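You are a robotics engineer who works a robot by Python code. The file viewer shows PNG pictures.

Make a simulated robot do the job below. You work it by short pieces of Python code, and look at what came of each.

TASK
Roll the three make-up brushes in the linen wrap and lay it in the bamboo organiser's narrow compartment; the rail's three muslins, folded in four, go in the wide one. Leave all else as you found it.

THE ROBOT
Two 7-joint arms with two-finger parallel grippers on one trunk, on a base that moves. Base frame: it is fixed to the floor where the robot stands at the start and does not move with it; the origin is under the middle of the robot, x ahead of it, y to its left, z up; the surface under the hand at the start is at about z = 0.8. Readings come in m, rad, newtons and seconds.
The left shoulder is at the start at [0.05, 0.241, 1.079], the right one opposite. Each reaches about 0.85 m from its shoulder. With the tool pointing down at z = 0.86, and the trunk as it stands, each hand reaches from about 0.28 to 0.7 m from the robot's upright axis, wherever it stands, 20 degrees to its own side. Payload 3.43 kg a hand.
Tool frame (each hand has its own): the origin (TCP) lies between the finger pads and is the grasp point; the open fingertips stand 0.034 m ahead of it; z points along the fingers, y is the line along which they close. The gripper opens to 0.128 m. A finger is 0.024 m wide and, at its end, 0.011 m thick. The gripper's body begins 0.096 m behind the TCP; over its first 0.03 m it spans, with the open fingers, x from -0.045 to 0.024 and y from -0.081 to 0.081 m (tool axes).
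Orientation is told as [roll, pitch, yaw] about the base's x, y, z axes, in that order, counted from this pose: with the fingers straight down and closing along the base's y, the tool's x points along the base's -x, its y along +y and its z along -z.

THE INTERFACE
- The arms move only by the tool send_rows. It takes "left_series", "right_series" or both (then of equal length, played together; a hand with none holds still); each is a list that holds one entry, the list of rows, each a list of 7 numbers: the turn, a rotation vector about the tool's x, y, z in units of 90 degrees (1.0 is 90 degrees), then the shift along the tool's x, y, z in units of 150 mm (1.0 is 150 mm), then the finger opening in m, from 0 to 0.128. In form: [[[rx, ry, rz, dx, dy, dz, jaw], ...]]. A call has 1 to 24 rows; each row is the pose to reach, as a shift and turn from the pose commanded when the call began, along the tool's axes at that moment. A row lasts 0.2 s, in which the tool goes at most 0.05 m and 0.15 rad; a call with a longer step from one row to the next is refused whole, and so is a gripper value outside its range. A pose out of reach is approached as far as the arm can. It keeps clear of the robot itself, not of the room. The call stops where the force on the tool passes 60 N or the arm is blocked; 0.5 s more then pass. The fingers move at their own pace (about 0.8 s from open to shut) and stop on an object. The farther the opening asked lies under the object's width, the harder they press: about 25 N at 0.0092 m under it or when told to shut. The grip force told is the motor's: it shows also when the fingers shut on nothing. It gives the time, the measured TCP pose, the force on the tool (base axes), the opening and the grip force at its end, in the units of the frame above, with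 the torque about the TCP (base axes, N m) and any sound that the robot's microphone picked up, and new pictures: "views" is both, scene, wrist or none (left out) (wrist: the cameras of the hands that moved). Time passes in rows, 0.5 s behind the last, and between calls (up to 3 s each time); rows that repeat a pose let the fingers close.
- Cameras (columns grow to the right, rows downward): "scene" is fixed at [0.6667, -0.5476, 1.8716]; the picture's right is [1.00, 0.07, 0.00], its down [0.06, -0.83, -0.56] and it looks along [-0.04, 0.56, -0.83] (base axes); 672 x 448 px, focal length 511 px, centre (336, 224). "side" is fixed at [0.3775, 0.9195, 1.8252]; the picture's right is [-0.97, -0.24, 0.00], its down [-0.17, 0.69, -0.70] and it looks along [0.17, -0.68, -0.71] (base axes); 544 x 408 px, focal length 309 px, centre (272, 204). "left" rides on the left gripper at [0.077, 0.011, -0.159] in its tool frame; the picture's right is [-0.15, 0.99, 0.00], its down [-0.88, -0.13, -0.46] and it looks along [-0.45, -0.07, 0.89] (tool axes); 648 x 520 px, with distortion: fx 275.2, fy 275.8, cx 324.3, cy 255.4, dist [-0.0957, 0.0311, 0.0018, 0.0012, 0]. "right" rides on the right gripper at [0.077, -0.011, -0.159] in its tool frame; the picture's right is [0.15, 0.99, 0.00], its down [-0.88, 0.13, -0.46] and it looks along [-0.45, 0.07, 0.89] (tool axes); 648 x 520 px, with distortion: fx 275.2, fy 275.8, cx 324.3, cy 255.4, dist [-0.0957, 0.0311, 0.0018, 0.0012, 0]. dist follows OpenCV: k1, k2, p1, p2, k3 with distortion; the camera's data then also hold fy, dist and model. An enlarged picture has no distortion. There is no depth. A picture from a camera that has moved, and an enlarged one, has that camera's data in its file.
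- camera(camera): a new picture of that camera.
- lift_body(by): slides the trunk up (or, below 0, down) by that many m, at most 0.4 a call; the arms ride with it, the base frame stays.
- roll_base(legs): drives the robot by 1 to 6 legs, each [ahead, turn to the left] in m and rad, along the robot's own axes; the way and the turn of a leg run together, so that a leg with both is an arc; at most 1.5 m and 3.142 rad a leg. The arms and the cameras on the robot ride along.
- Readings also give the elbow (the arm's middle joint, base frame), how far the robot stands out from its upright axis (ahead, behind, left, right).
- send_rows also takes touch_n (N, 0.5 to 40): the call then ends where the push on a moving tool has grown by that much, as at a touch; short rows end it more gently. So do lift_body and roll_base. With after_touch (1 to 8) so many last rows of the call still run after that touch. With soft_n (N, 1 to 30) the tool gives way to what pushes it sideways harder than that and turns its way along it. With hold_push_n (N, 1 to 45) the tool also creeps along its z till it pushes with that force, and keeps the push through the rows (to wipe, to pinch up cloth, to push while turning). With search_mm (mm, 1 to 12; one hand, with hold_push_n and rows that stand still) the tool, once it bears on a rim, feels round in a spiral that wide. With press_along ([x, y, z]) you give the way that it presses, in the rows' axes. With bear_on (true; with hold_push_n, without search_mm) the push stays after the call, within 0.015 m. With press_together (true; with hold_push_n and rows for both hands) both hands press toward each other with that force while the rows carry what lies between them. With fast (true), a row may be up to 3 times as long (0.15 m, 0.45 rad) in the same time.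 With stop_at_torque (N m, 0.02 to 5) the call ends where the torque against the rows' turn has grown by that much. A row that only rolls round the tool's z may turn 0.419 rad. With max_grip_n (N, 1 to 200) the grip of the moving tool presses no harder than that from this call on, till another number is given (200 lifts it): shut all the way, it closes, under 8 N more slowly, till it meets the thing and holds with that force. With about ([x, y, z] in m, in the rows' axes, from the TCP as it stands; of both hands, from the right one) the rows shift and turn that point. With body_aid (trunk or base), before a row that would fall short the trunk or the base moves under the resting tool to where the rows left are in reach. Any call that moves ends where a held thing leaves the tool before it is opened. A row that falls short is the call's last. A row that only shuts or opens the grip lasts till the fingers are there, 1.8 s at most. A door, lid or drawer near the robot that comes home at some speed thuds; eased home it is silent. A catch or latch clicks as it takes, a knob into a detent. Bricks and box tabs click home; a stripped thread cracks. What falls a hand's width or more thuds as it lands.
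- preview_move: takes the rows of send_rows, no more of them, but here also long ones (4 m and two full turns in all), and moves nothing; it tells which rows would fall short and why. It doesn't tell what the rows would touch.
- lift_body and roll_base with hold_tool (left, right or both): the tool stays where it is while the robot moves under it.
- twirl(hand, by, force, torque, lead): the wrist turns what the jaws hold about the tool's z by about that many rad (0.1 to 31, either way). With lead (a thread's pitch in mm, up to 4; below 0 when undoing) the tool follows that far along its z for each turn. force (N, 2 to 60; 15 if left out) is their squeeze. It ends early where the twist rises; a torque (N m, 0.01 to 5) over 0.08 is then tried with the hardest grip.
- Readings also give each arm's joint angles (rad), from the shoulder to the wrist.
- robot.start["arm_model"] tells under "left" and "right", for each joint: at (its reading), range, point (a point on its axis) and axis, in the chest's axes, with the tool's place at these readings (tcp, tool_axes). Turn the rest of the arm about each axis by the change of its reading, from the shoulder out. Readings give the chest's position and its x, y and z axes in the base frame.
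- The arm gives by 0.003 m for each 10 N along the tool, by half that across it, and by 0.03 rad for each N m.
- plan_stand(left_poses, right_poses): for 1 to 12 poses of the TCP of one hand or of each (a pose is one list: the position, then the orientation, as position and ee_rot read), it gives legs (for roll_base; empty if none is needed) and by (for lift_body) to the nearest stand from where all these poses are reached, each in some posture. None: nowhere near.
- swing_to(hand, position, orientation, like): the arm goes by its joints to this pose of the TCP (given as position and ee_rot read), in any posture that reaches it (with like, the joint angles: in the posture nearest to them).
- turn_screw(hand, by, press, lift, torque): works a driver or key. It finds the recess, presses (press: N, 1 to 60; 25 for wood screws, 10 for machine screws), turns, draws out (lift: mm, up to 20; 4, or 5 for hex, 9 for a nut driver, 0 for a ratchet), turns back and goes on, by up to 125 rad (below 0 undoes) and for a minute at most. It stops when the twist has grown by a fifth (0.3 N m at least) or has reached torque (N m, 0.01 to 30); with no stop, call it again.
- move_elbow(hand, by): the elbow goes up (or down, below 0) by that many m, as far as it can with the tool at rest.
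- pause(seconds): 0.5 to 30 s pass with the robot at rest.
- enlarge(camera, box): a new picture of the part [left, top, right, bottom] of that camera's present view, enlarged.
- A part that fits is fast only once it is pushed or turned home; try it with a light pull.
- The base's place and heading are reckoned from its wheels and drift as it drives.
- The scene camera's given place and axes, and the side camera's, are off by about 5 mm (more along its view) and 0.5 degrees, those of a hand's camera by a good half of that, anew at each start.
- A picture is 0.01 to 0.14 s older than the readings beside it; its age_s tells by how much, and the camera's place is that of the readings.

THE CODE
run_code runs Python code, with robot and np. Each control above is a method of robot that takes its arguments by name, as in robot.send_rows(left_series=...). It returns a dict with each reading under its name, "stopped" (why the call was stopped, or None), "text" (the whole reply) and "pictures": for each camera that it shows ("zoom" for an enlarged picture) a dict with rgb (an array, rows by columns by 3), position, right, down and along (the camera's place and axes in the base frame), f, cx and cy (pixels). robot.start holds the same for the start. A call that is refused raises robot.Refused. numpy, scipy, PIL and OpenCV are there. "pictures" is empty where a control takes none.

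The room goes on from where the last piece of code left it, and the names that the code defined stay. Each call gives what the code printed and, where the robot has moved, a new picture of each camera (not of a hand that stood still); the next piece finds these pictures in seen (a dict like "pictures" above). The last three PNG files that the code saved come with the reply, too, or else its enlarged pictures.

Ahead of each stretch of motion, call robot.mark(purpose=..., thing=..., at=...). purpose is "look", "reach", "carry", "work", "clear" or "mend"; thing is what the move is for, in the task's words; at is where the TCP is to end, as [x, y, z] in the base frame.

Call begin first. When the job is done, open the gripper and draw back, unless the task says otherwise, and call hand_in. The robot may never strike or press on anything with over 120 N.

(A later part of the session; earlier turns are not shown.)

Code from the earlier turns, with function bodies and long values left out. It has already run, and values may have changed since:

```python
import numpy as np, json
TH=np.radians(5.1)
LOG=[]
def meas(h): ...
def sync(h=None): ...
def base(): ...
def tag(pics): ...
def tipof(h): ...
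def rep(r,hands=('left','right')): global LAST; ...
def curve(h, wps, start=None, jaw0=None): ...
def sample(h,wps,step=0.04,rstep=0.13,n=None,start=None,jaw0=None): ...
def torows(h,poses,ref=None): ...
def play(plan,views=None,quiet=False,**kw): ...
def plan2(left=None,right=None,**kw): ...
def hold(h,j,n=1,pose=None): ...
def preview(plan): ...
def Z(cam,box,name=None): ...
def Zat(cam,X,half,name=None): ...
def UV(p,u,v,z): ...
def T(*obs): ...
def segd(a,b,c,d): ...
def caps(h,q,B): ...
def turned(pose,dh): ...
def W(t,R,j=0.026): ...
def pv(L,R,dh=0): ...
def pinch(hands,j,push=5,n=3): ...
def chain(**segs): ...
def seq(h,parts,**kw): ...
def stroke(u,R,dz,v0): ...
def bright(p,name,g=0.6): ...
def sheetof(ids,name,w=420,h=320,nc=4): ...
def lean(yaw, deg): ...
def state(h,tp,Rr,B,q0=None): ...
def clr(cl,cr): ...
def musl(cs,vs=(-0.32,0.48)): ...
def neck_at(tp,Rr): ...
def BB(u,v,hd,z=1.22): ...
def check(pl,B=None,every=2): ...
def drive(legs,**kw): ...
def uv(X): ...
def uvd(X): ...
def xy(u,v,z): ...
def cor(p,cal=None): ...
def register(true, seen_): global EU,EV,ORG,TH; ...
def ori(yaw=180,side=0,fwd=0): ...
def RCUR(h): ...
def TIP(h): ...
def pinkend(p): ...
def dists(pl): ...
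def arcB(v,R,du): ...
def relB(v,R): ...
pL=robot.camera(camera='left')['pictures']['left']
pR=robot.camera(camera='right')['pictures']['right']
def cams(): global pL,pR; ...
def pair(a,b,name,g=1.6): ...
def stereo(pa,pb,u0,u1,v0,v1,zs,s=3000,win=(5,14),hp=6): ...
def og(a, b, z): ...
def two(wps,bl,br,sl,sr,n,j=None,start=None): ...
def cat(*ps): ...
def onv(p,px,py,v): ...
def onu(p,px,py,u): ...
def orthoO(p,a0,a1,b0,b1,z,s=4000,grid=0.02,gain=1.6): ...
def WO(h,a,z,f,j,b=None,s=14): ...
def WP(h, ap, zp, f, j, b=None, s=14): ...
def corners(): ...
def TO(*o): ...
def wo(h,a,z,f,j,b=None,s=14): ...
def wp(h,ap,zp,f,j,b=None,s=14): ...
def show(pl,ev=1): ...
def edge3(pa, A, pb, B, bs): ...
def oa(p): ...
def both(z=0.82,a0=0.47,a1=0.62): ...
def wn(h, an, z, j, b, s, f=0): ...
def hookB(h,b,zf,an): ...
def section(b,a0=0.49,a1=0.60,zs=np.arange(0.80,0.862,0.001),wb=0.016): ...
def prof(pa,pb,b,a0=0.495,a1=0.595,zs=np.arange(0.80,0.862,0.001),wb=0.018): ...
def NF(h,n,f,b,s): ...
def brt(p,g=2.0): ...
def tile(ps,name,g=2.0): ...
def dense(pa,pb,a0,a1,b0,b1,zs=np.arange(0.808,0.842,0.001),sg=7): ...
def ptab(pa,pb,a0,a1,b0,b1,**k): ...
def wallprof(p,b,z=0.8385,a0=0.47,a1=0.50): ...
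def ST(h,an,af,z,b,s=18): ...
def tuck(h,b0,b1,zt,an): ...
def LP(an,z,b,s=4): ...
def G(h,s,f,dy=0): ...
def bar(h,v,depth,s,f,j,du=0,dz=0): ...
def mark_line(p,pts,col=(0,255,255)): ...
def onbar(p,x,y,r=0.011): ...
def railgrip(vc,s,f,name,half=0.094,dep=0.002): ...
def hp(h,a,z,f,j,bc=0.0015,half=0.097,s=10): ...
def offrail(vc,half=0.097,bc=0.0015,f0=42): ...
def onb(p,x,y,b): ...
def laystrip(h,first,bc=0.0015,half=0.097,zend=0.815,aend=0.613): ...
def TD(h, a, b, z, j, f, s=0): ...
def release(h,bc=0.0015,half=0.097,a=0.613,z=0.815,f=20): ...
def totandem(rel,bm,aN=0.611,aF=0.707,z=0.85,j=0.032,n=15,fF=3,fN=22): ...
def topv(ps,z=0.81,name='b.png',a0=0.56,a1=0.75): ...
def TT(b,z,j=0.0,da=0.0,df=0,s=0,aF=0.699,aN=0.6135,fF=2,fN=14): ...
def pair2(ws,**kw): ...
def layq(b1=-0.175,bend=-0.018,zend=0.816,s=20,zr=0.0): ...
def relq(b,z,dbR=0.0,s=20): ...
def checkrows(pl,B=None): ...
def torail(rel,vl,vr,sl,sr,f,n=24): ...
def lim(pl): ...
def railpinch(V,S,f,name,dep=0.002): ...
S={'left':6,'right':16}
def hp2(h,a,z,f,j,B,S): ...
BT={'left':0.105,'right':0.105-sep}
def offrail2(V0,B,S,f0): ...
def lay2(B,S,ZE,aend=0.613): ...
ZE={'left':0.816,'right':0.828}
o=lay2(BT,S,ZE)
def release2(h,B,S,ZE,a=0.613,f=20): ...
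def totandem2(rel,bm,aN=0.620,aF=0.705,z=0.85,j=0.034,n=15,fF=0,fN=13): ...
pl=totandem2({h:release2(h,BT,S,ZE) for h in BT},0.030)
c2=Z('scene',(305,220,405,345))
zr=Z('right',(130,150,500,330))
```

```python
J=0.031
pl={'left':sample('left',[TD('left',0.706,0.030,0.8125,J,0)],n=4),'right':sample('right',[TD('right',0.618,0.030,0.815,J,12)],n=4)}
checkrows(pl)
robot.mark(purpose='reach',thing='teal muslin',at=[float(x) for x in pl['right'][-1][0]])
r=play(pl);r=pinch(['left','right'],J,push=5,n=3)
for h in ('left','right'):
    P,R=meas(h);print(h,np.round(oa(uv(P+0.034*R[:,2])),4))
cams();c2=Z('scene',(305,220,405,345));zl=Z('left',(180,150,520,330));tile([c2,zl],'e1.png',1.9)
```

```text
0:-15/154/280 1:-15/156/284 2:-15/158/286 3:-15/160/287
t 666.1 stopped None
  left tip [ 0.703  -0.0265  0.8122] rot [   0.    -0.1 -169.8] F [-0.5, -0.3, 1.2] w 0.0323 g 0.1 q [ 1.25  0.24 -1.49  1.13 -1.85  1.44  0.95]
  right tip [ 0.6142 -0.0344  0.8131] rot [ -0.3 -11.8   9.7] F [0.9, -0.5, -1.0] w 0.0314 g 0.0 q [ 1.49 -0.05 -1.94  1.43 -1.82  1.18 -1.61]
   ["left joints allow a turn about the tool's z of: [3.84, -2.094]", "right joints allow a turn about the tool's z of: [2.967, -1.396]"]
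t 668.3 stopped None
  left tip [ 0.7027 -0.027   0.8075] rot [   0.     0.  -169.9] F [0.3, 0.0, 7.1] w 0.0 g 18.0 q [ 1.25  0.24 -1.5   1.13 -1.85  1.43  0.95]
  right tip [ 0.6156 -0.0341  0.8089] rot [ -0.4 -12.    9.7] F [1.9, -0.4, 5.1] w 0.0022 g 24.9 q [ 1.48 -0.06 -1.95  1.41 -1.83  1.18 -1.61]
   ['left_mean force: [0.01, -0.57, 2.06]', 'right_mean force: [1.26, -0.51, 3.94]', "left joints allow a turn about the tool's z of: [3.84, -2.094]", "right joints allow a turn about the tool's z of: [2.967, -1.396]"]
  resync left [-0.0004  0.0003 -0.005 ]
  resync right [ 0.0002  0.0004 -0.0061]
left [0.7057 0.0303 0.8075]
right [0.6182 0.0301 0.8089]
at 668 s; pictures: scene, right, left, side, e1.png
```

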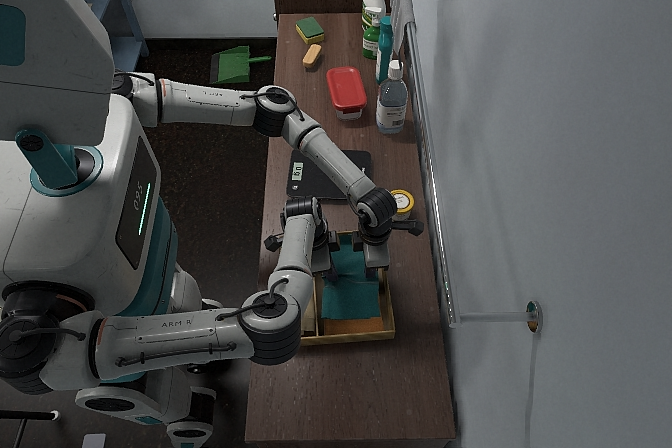

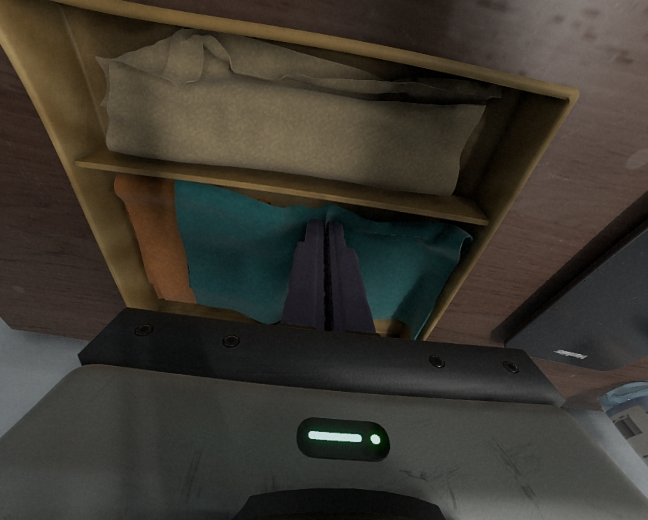

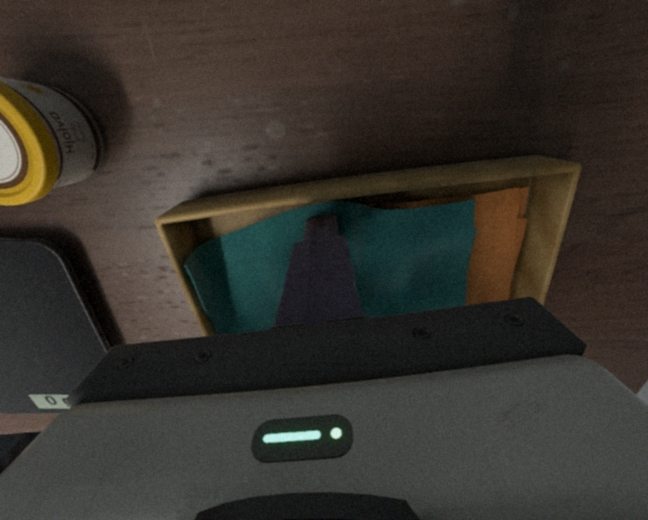

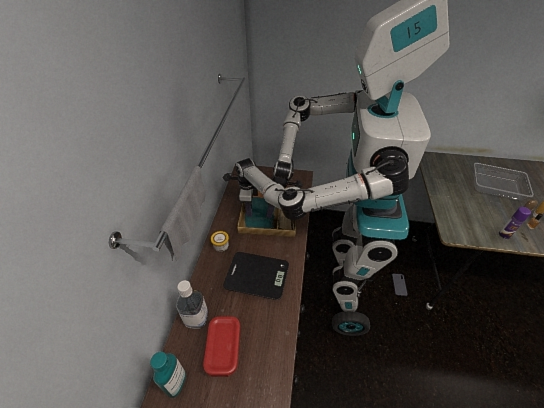

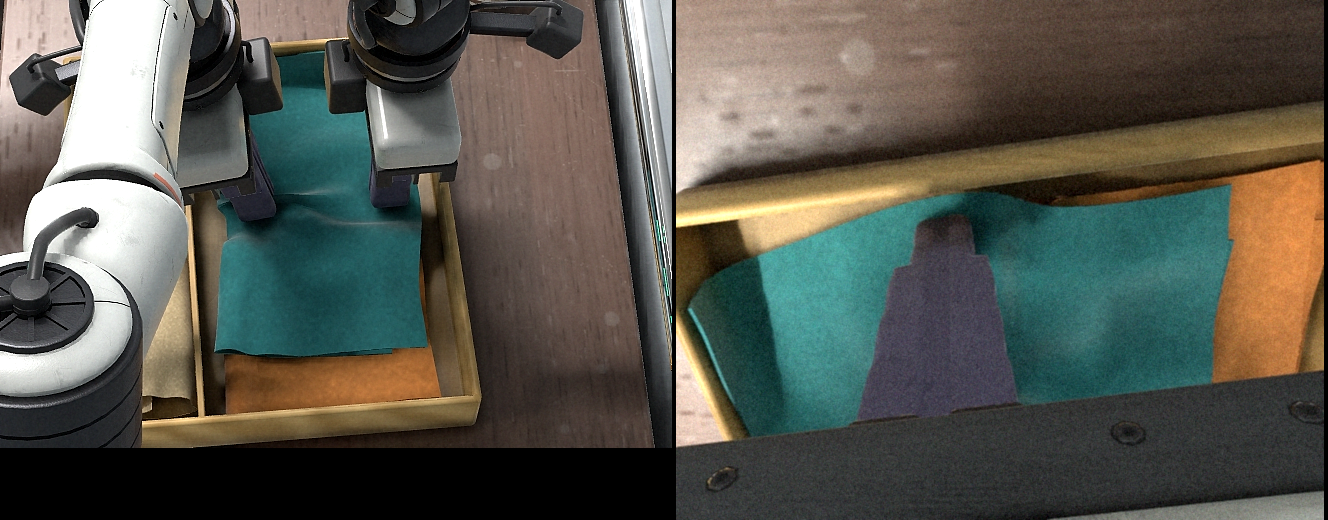

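```python
zl=Z('left',(410,175,500,310));c3=Z('scene',(320,300,395,335));tile([zl,c3],'e1.png',2.6)
zl2=Z('left',(170,190,260,335));zr=Z('right',(380,215,490,340));tile([zl2,zr],'e2.png',2.8)
```

```text
at 668 s; pictures: e1.png, e2.png
```

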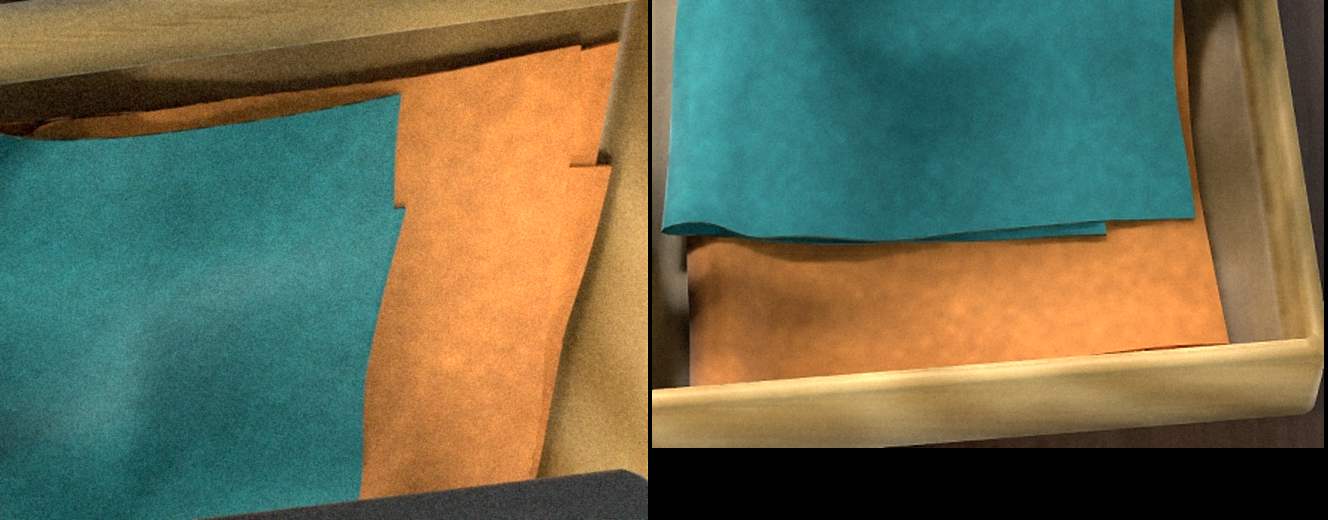

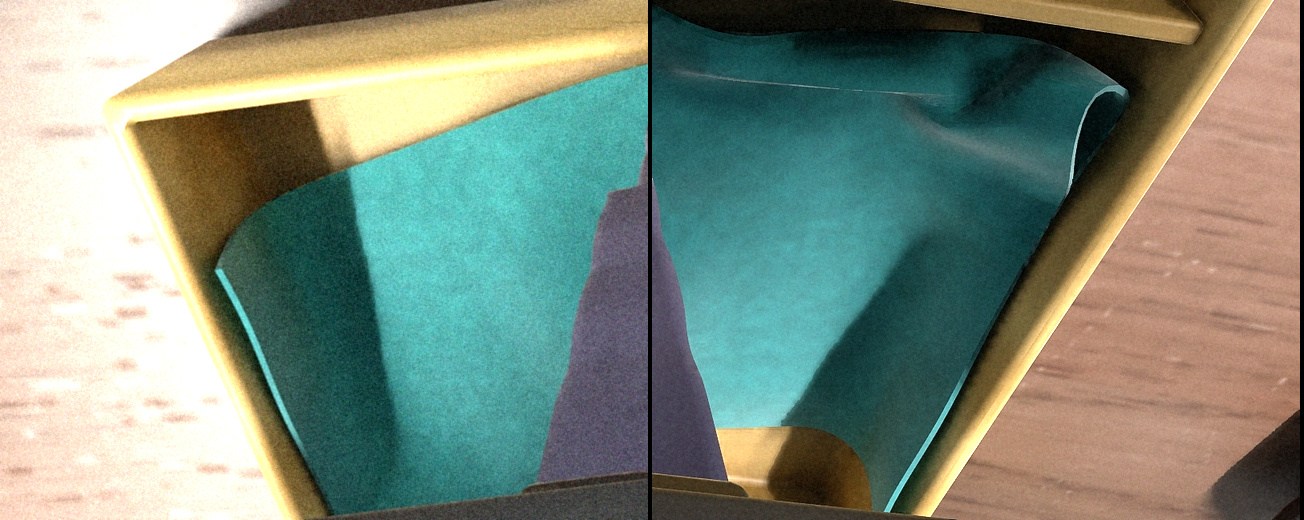

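```python
J=0.033
pll=[W(*TD('left',0.705,0.0305,0.813,0.004,0)),W(*TD('left',0.703,0.0305,0.820,0.024,-1)),W(*TD('left',0.699,0.0305,0.822,J,-2)),W(*TD('left',0.697,0.0305,0.819,J,-2)),W(*TD('left',0.697,0.0305,0.812,J,-2)),W(*TD('left',0.697,0.0305,0.8088,J,-2))]
robot.mark(purpose='mend',thing='teal muslin',at=[float(x) for x in pll[-1][0]])
r=play({'left':pll});r=pinch(['left'],J,push=6,n=4)
P,R=meas('left');print(np.round(oa(uv(P+0.034*R[:,2])),4))
cams();c2=Z('scene',(305,220,405,345));zl=Z('left',(180,150,520,330));tile([c2,zl],'e1.png',1.9)
```

```text
t 669.8 stopped None
  left tip [ 0.6939 -0.0274  0.8091] rot [  -0.3   -2.3 -170.2] F [0.1, -1.0, 1.6] w 0.0328 g 0.0 q [ 1.25  0.23 -1.49  1.12 -1.82  1.46  0.94]
   ["left joints allow a turn about the tool's z of: [3.84, -2.094]"]
t 672.2 stopped None
  left tip [ 0.6941 -0.0279  0.8085] rot [  -0.1   -2.  -170.4] F [0.1, -0.4, 6.2] w 0.0079 g 14.6 q [ 1.25  0.24 -1.49  1.12 -1.83  1.46  0.94]
   ['left_mean force: [0.07, -0.71, 5.46]', 'right_mean force: [1.78, -0.47, 5.47]', "left joints allow a turn about the tool's z of: [3.84, -2.094]"]
  resync left [ 0.0001 -0.0004 -0.0003]
[0.697  0.0302 0.8085]
at 672 s; pictures: scene, left, side, e1.png
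```

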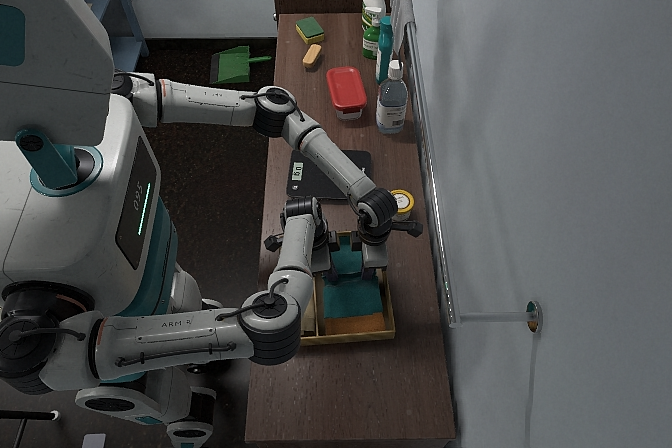

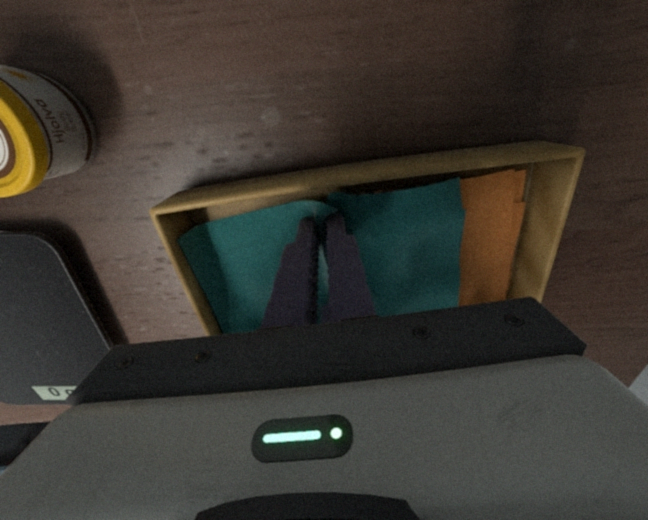

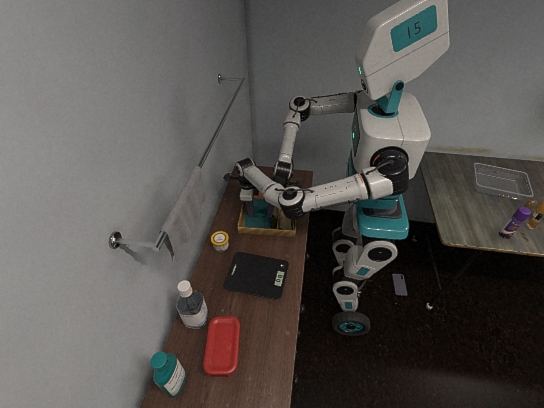

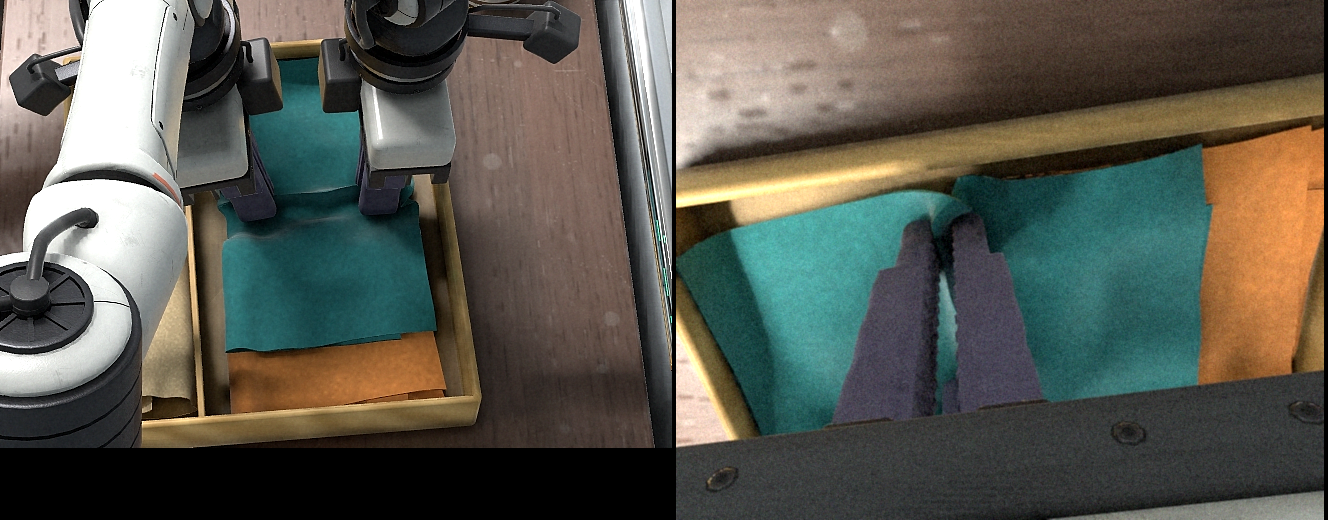

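```python
zl=Z('left',(280,180,375,260));c3=Z('scene',(345,260,400,310));tile([zl,c3],'e1.png',2.8)
topv((pL,c2),0.815)
r=robot.pause(seconds=0.5);LOG.append(r);rep(r,['left','right'])
```

```text
t 672.7 stopped None
  left tip [ 0.6941 -0.0279  0.8085] rot [  -0.1   -2.  -170.4] F [0.0, -0.4, 6.1] w 0.0079 g 14.9 q [ 1.25  0.24 -1.49  1.12 -1.83  1.46  0.94]
  right tip [ 0.6157 -0.0344  0.8089] rot [ -0.5 -12.    9.7] F [1.9, -0.4, 5.4] w 0.0022 g 24.5 q [ 1.48 -0.06 -1.95  1.41 -1.83  1.18 -1.61]
   ['left_mean force: [0.03, -0.36, 6.16]', 'right_mean force: [1.87, -0.44, 5.47]']
at 673 s; pictures: scene, side, e1.png, b.png
```

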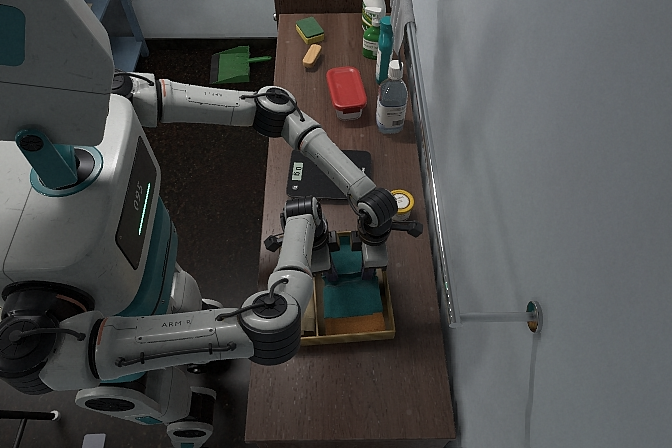

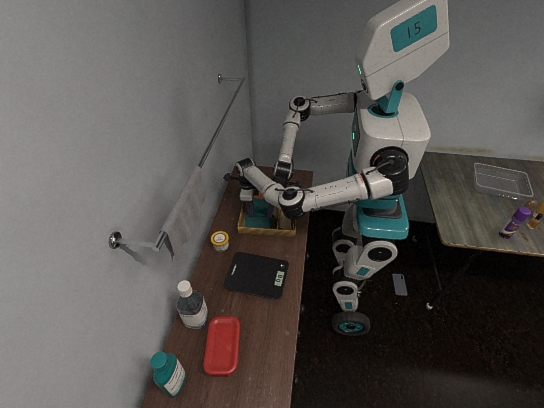

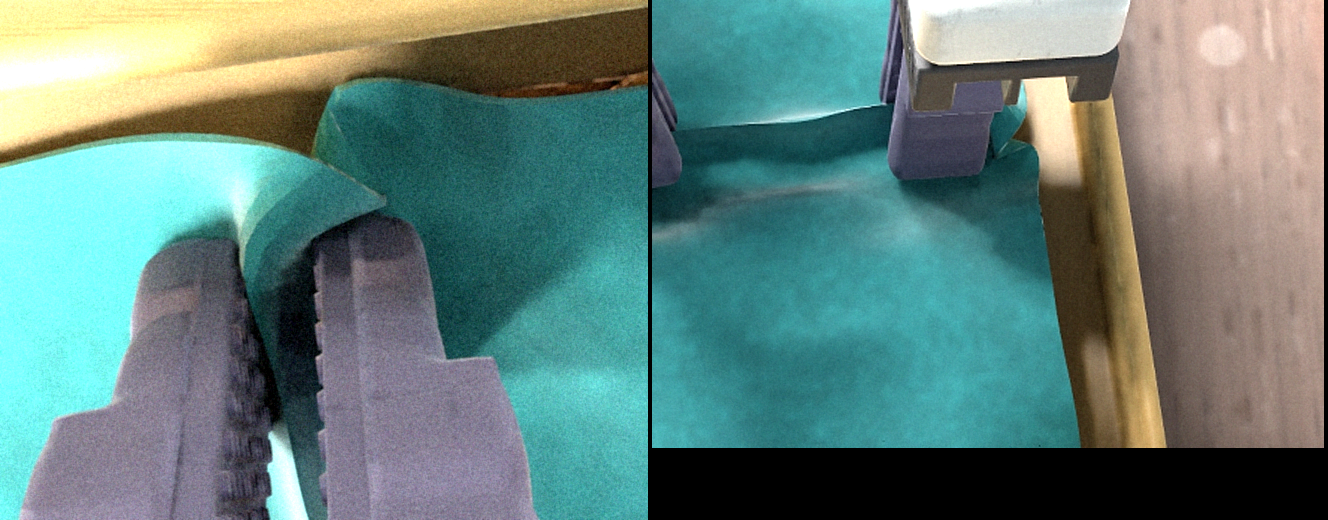

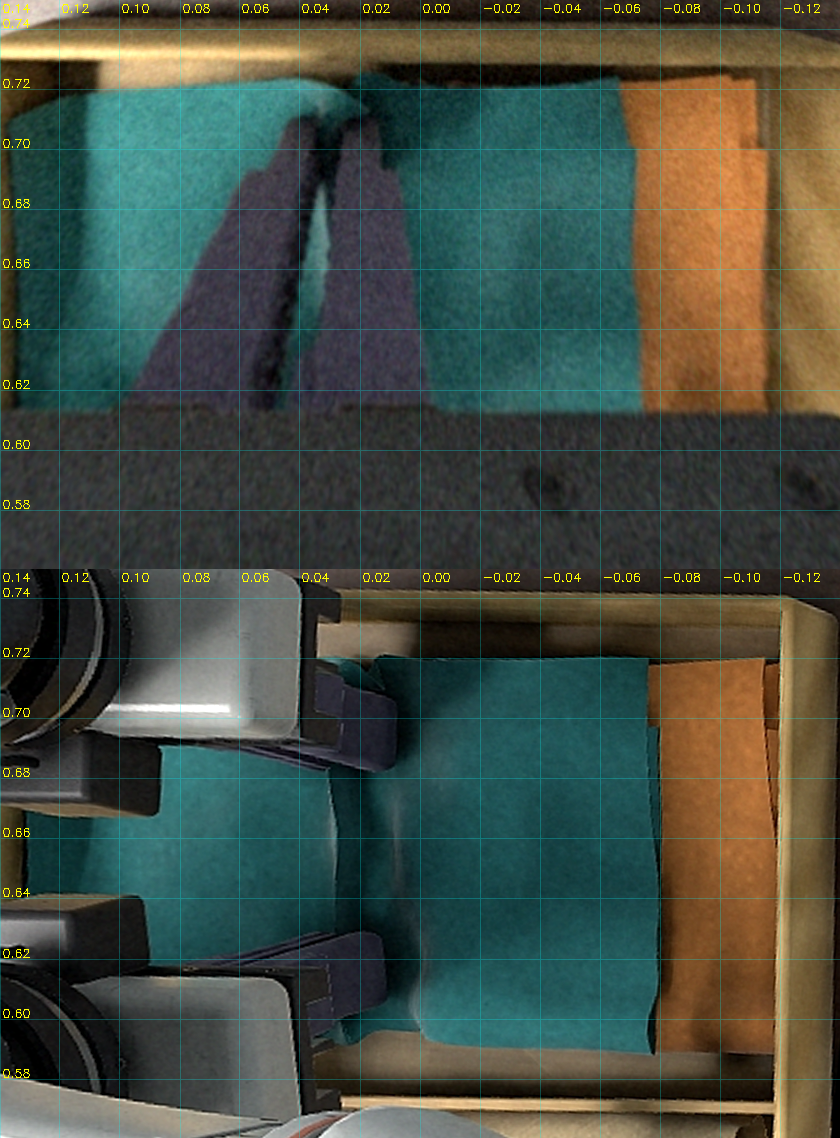

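```python
robot.mark(purpose='work',thing='teal muslin',at=[float(x) for x in W(*TD('right',0.618,0.03,0.845,0,12))[0]])
pl={'left':[W(*TD('left',0.697,0.030,z,0.0,-2)) for z in (0.8088,0.8095,0.810,0.8105,0.813,0.822,0.835,0.845)],'right':[W(*TD('right',0.618,0.030,z,0.0,12)) for z in (0.809,0.8095,0.810,0.811,0.814,0.823,0.836,0.846)]}
r=play(pl);cams();c2=Z('scene',(305,220,405,345));zl=Z('left',(180,150,520,330));tile([c2,zl],'e1.png',1.9)
```

```text
t 674.8 stopped None
  left tip [ 0.6941 -0.0268  0.8456] rot [  -0.2   -2.4 -169.9] F [0.0, -1.0, 0.0] w 0.0047 g 7.2 q [ 1.3   0.26 -1.47  1.17 -1.79  1.53  0.96]
  right tip [ 0.6156 -0.035   0.8461] rot [  0.1 -12.1  10.1] F [1.9, -0.6, -2.3] w 0.0022 g 24.7 q [ 1.55 -0.02 -1.9   1.48 -1.78  1.22 -1.61]
   ["left joints allow a turn about the tool's z of: [3.84, -2.094]", "right joints allow a turn about the tool's z of: [2.967, -1.396]"]
at 675 s; pictures: scene, right, left, side, e1.png
```

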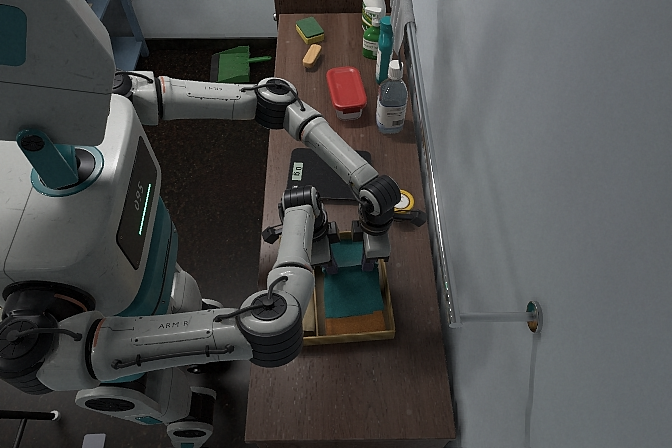

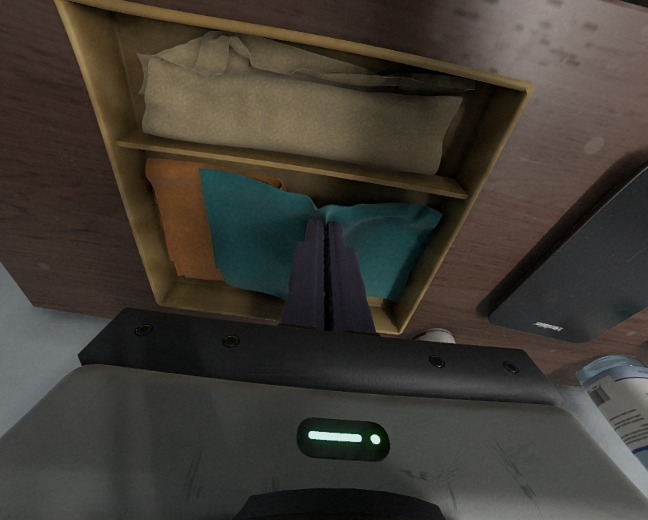

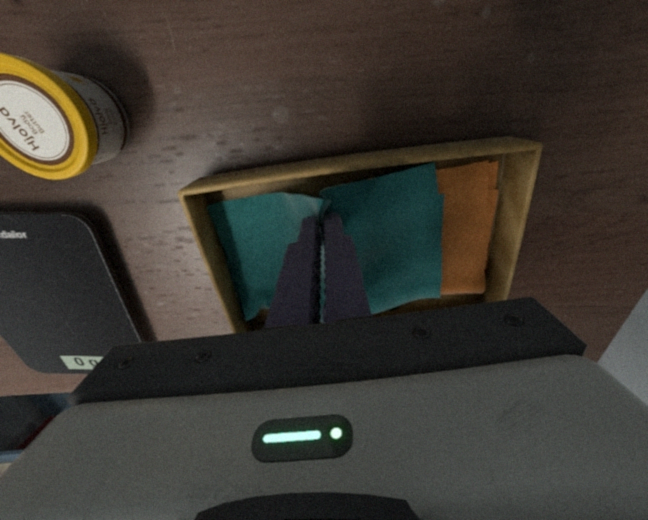

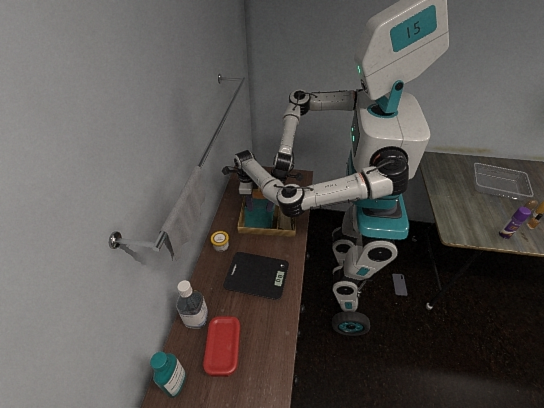

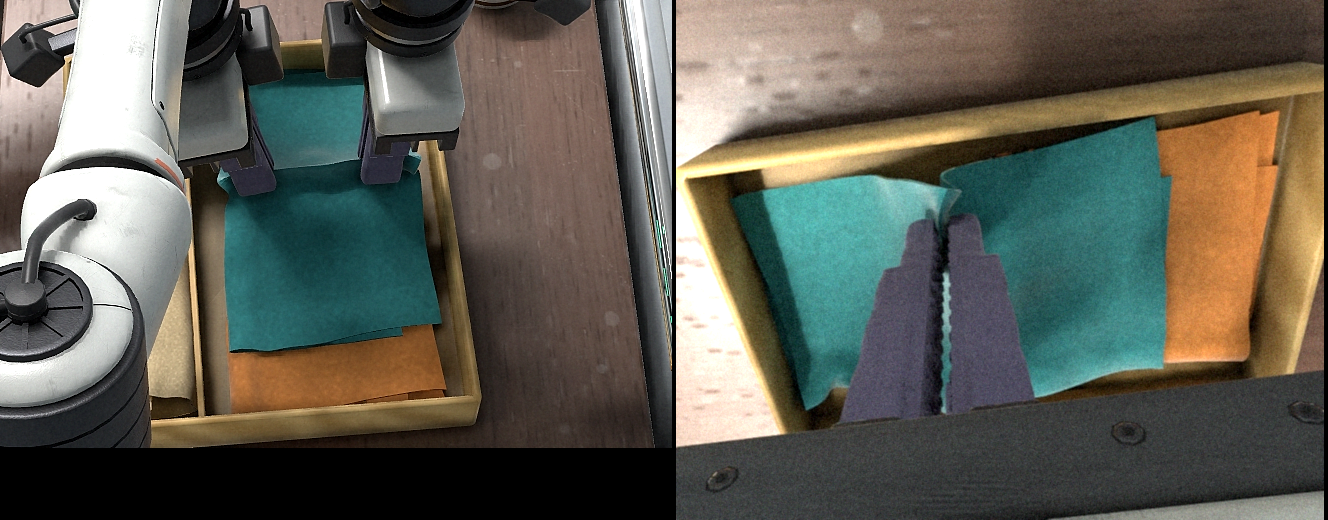

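```python
K=dict(aF=0.694,aN=0.615,fF=-2,fN=12)
ws=[TT(0.02,0.895,df=1,**K),TT(-0.03,0.945,df=4,s=3,**K),TT(-0.10,0.962,df=6,s=8,**K),TT(-0.160,0.960,df=6,s=16,**K),TT(-0.175,0.945,df=6,s=18,**K)]
pl=pair2(ws,step=0.022);checkrows(pl);check(pl);lim(pl)
robot.mark(purpose='work',thing='teal muslin',at=[float(x) for x in pl['right'][-1][0]])
r=play(pl);cams();c2=Z('scene',(305,280,425,400));s1=Z('side',(225,155,295,225));tile([c2,s1],'e1.png',1.9)
```

```text
0:-17/153/272 1:-17/154/267 2:-17/157/266 3:-17/159/268 4:-17/164/275 5:-17/170/286 6:-18/177/299 7:-18/180/313 8:-18/184/329 9:-18/189/344 10:-18/193/358 11:-18/197/372 12:-18/202/385 13:-18/203/390
N 14 clr -0.018 musl 0.153 0.266 err 0.000 0.000 margin 0.36 0.40 {'left': [1.54, -0.04, -1.59, 1.05, -1.52, 1.23, 1.14], 'right': [1.84, 0.38, -1.96, 1.96, -1.78, 1.5, -1.66]}
max rot 0.052 step 0.021
t 678.1 stopped None
  left tip [ 0.7085 -0.2324  0.9454] rot [  18.1    3.5 -168.5] F [1.0, 0.7, 0.1] w 0.0046 g 6.4 q [ 1.4  -0.06 -1.34  1.03 -1.77  1.38  1.12]
  right tip [ 0.6296 -0.2398  0.946 ] rot [-18.6 -16.8  15.6] F [2.0, 0.7, -1.6] w 0.0022 g 24.7 q [ 1.84  0.39 -1.95  1.96 -1.78  1.5  -1.67]
   ["left joints allow a turn about the tool's z of: [4.014, -1.92]", "right joints allow a turn about the tool's z of: [2.967, -1.222]"]
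at 679 s; pictures: scene, right, left, side, e1.png
```

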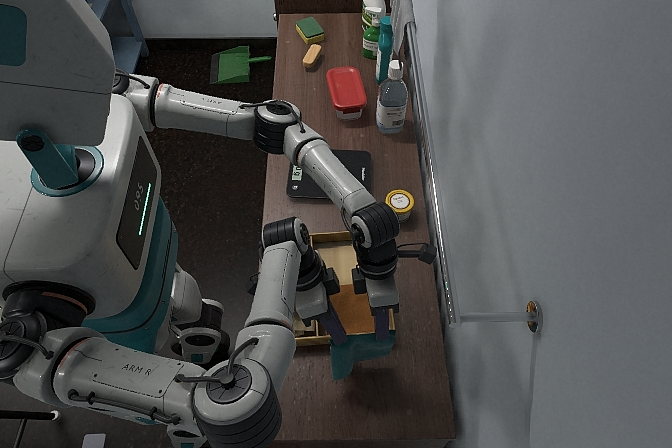

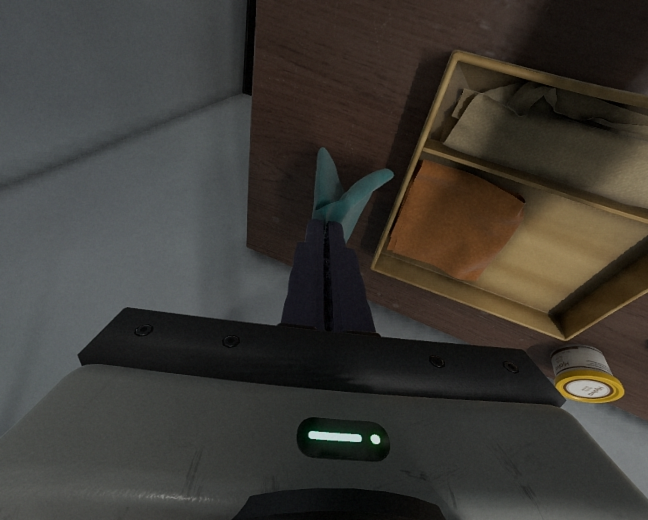

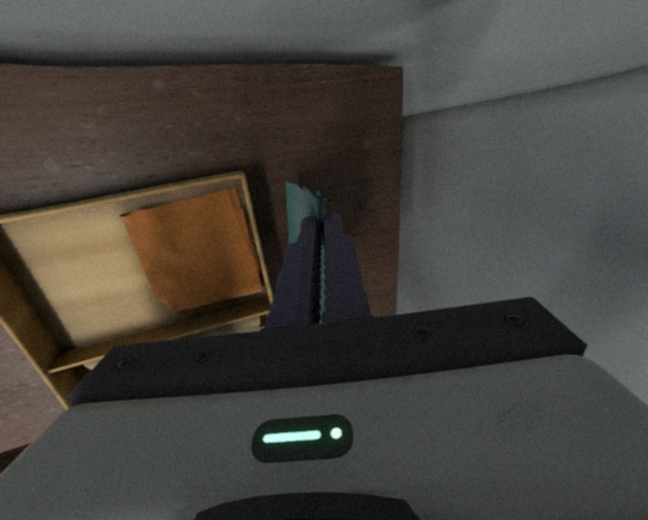

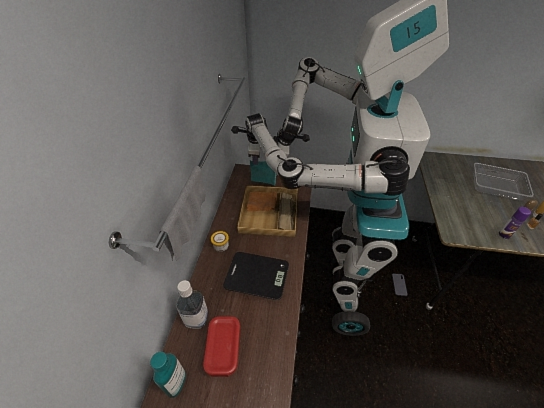

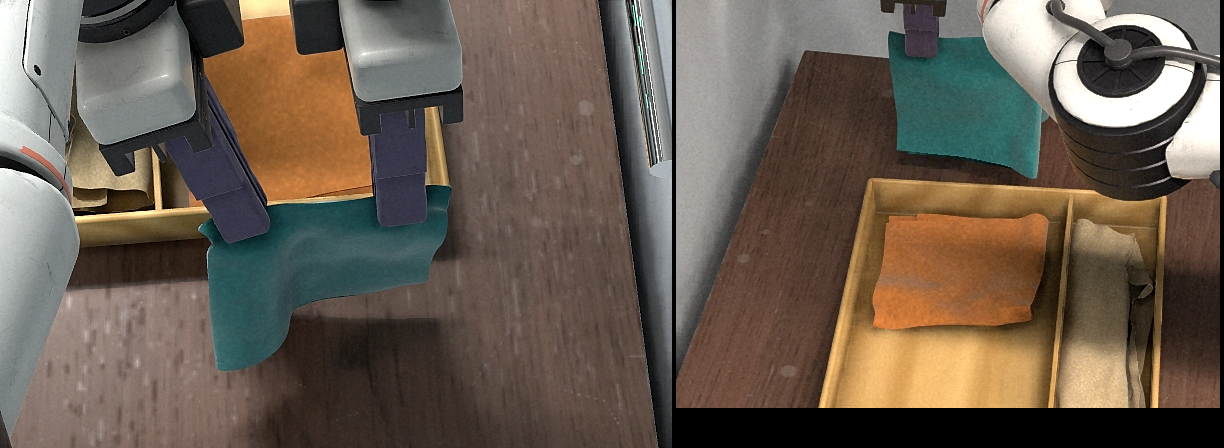

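```python
bend,zend=-0.016,0.827;s=20
ws=[TT(-0.165,0.927,df=6,s=s,**K),TT(-0.125,0.915,df=5,s=s,**K),TT(bend-0.072,zend+0.062,df=4,s=s,**K),TT(bend-0.035,zend+0.028,df=2,s=s,**K),TT(bend-0.012,zend+0.006,df=1,s=s,**K),TT(bend,zend,s=s,**K)]
pl=pair2(ws,step=0.016);check(pl);lim(pl)
robot.mark(purpose='carry',thing='teal muslin',at=[float(x) for x in pl['right'][-1][0]])
r=play(pl);cams();c2=Z('scene',(305,245,415,355));zr=Z('right',(100,150,400,340));tile([c2,zr],'e1.png',1.9);topv((c2,pL),0.82)
```

```text
N 14 clr -0.018 musl 0.144 0.256 err 0.000 0.000 margin 0.39 0.22 {'left': [1.27, 0.38, -1.53, 1.24, -1.56, 1.16, 0.85], 'right': [1.46, -0.18, -1.92, 1.29, -1.84, 1.55, -1.69]}
max rot 0.020 step 0.016
t 682.7 stopped None
  left tip [ 0.6953 -0.0735  0.8274] rot [  19.8   -2.  -170.3] F [0.9, 0.0, 1.0] w 0.0047 g 6.5 q [ 1.16  0.36 -1.34  1.24 -1.7   1.27  0.85]
  right tip [ 0.6158 -0.0808  0.8281] rot [-20.2 -11.3  14.5] F [1.7, 0.8, -0.7] w 0.0022 g 24.9 q [ 1.52 -0.2  -2.    1.3  -1.76  1.47 -1.68]
   ["left joints allow a turn about the tool's z of: [3.84, -2.094]", "right joints allow a turn about the tool's z of: [2.967, -1.222]"]
at 683 s; pictures: scene, right, left, side, e1.png, b.png
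```

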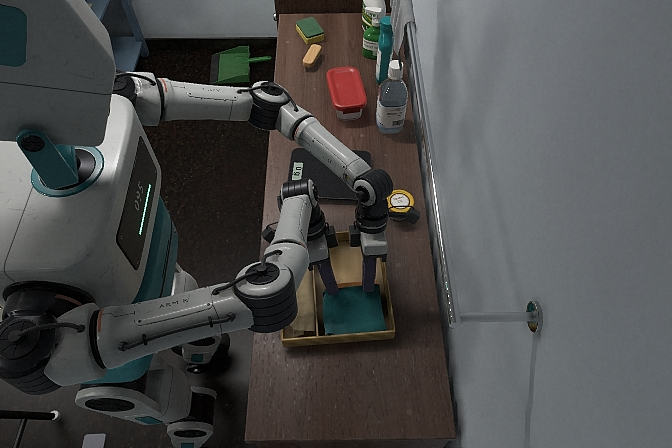

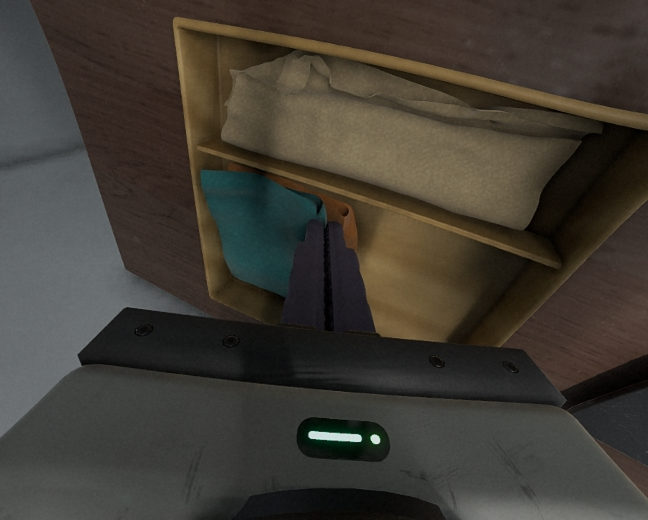

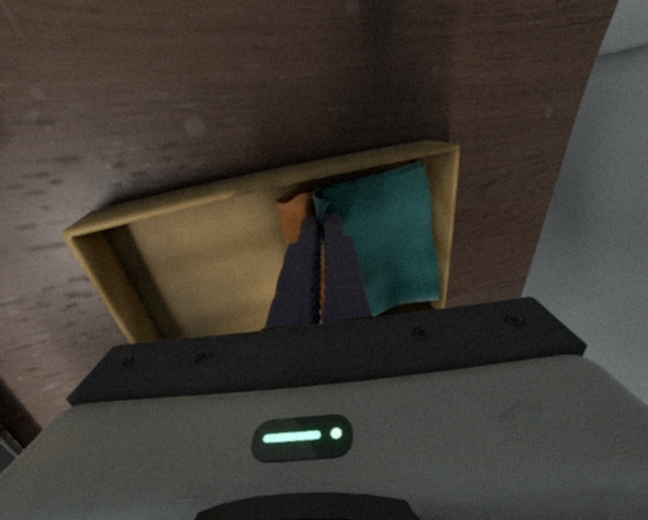

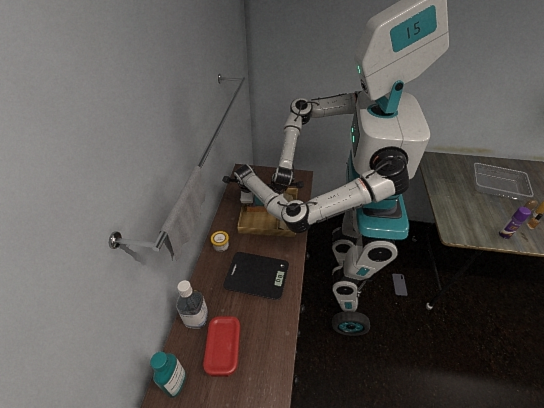

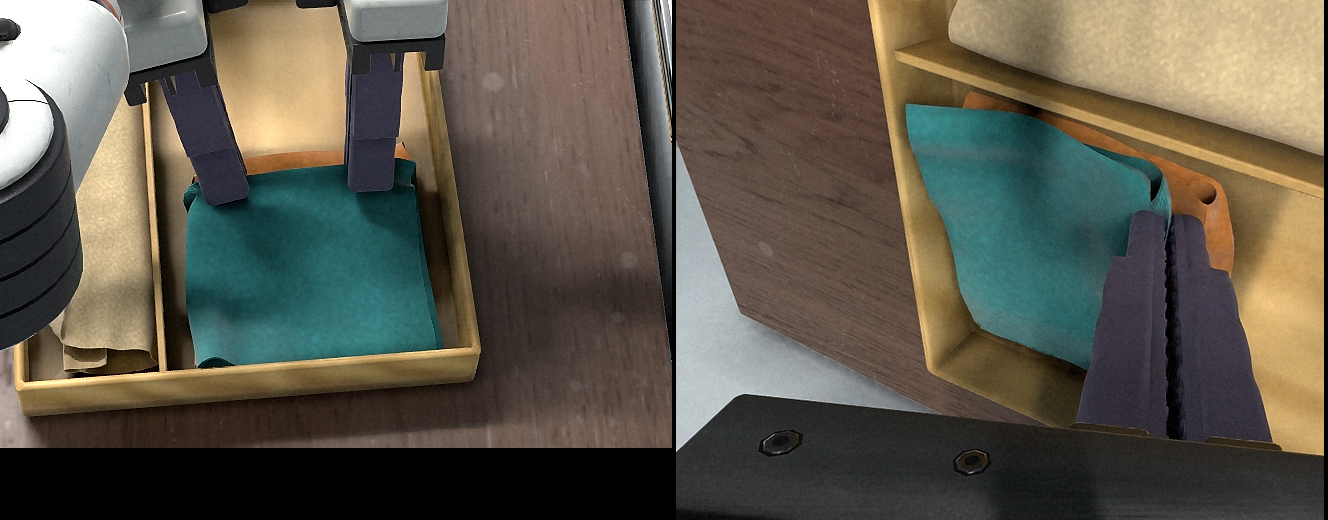

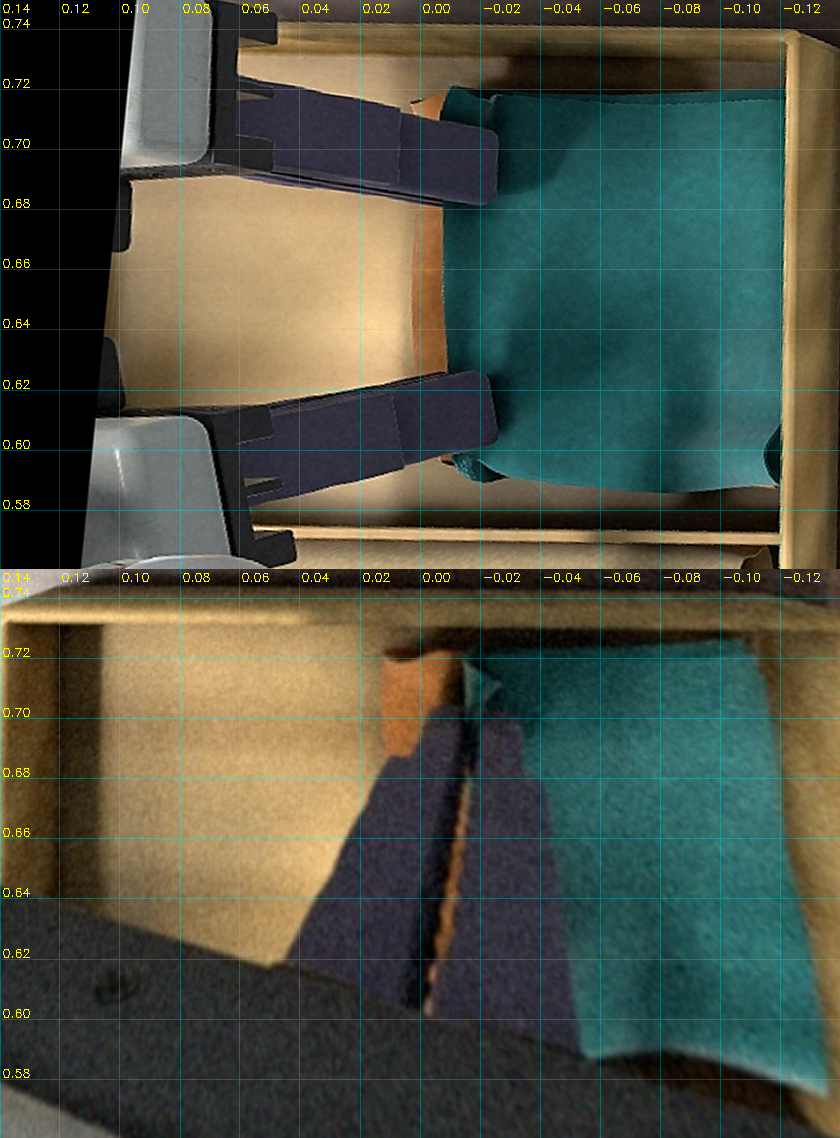

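```python
prev=None
for i,x in enumerate(LOG):
    if 'robot x, y, heading' in x:
        p=np.array(x['robot x, y, heading'])
        if prev is None or np.abs(p-prev).max()>0.004:
            print(i,x['time'],uv([p[0],p[1],0])[:2].round(3),round(np.degrees(p[2]-TH),1),x['stands out'],x['stopped']);prev=p
so=np.array([x['stands out'] for x in LOG if 'stands out' in x]);print(so.min(0))
s1=Z('side',(290,190,544,408));c1=Z('scene',(0,130,290,448));tile([s1,c1],'e1.png',2.6)
```

```text
0 20.4 [0.132 0.087] 0.2 [0.59, 0.28, 0.59, 0.52] None
14 50.4 [0.132 0.086] 7.4 [0.65, 0.28, 0.38, 0.3] None
71 223.6 [ 0.163 -0.118] -22.8 [0.47, 0.28, 0.45, 0.48] None
101 370.0 [ 0.166 -0.12 ] 1.5 [0.43, 0.28, 0.61, 0.53] None
[0.37 0.28 0.29 0.29]
at 683 s; pictures: e1.png
```

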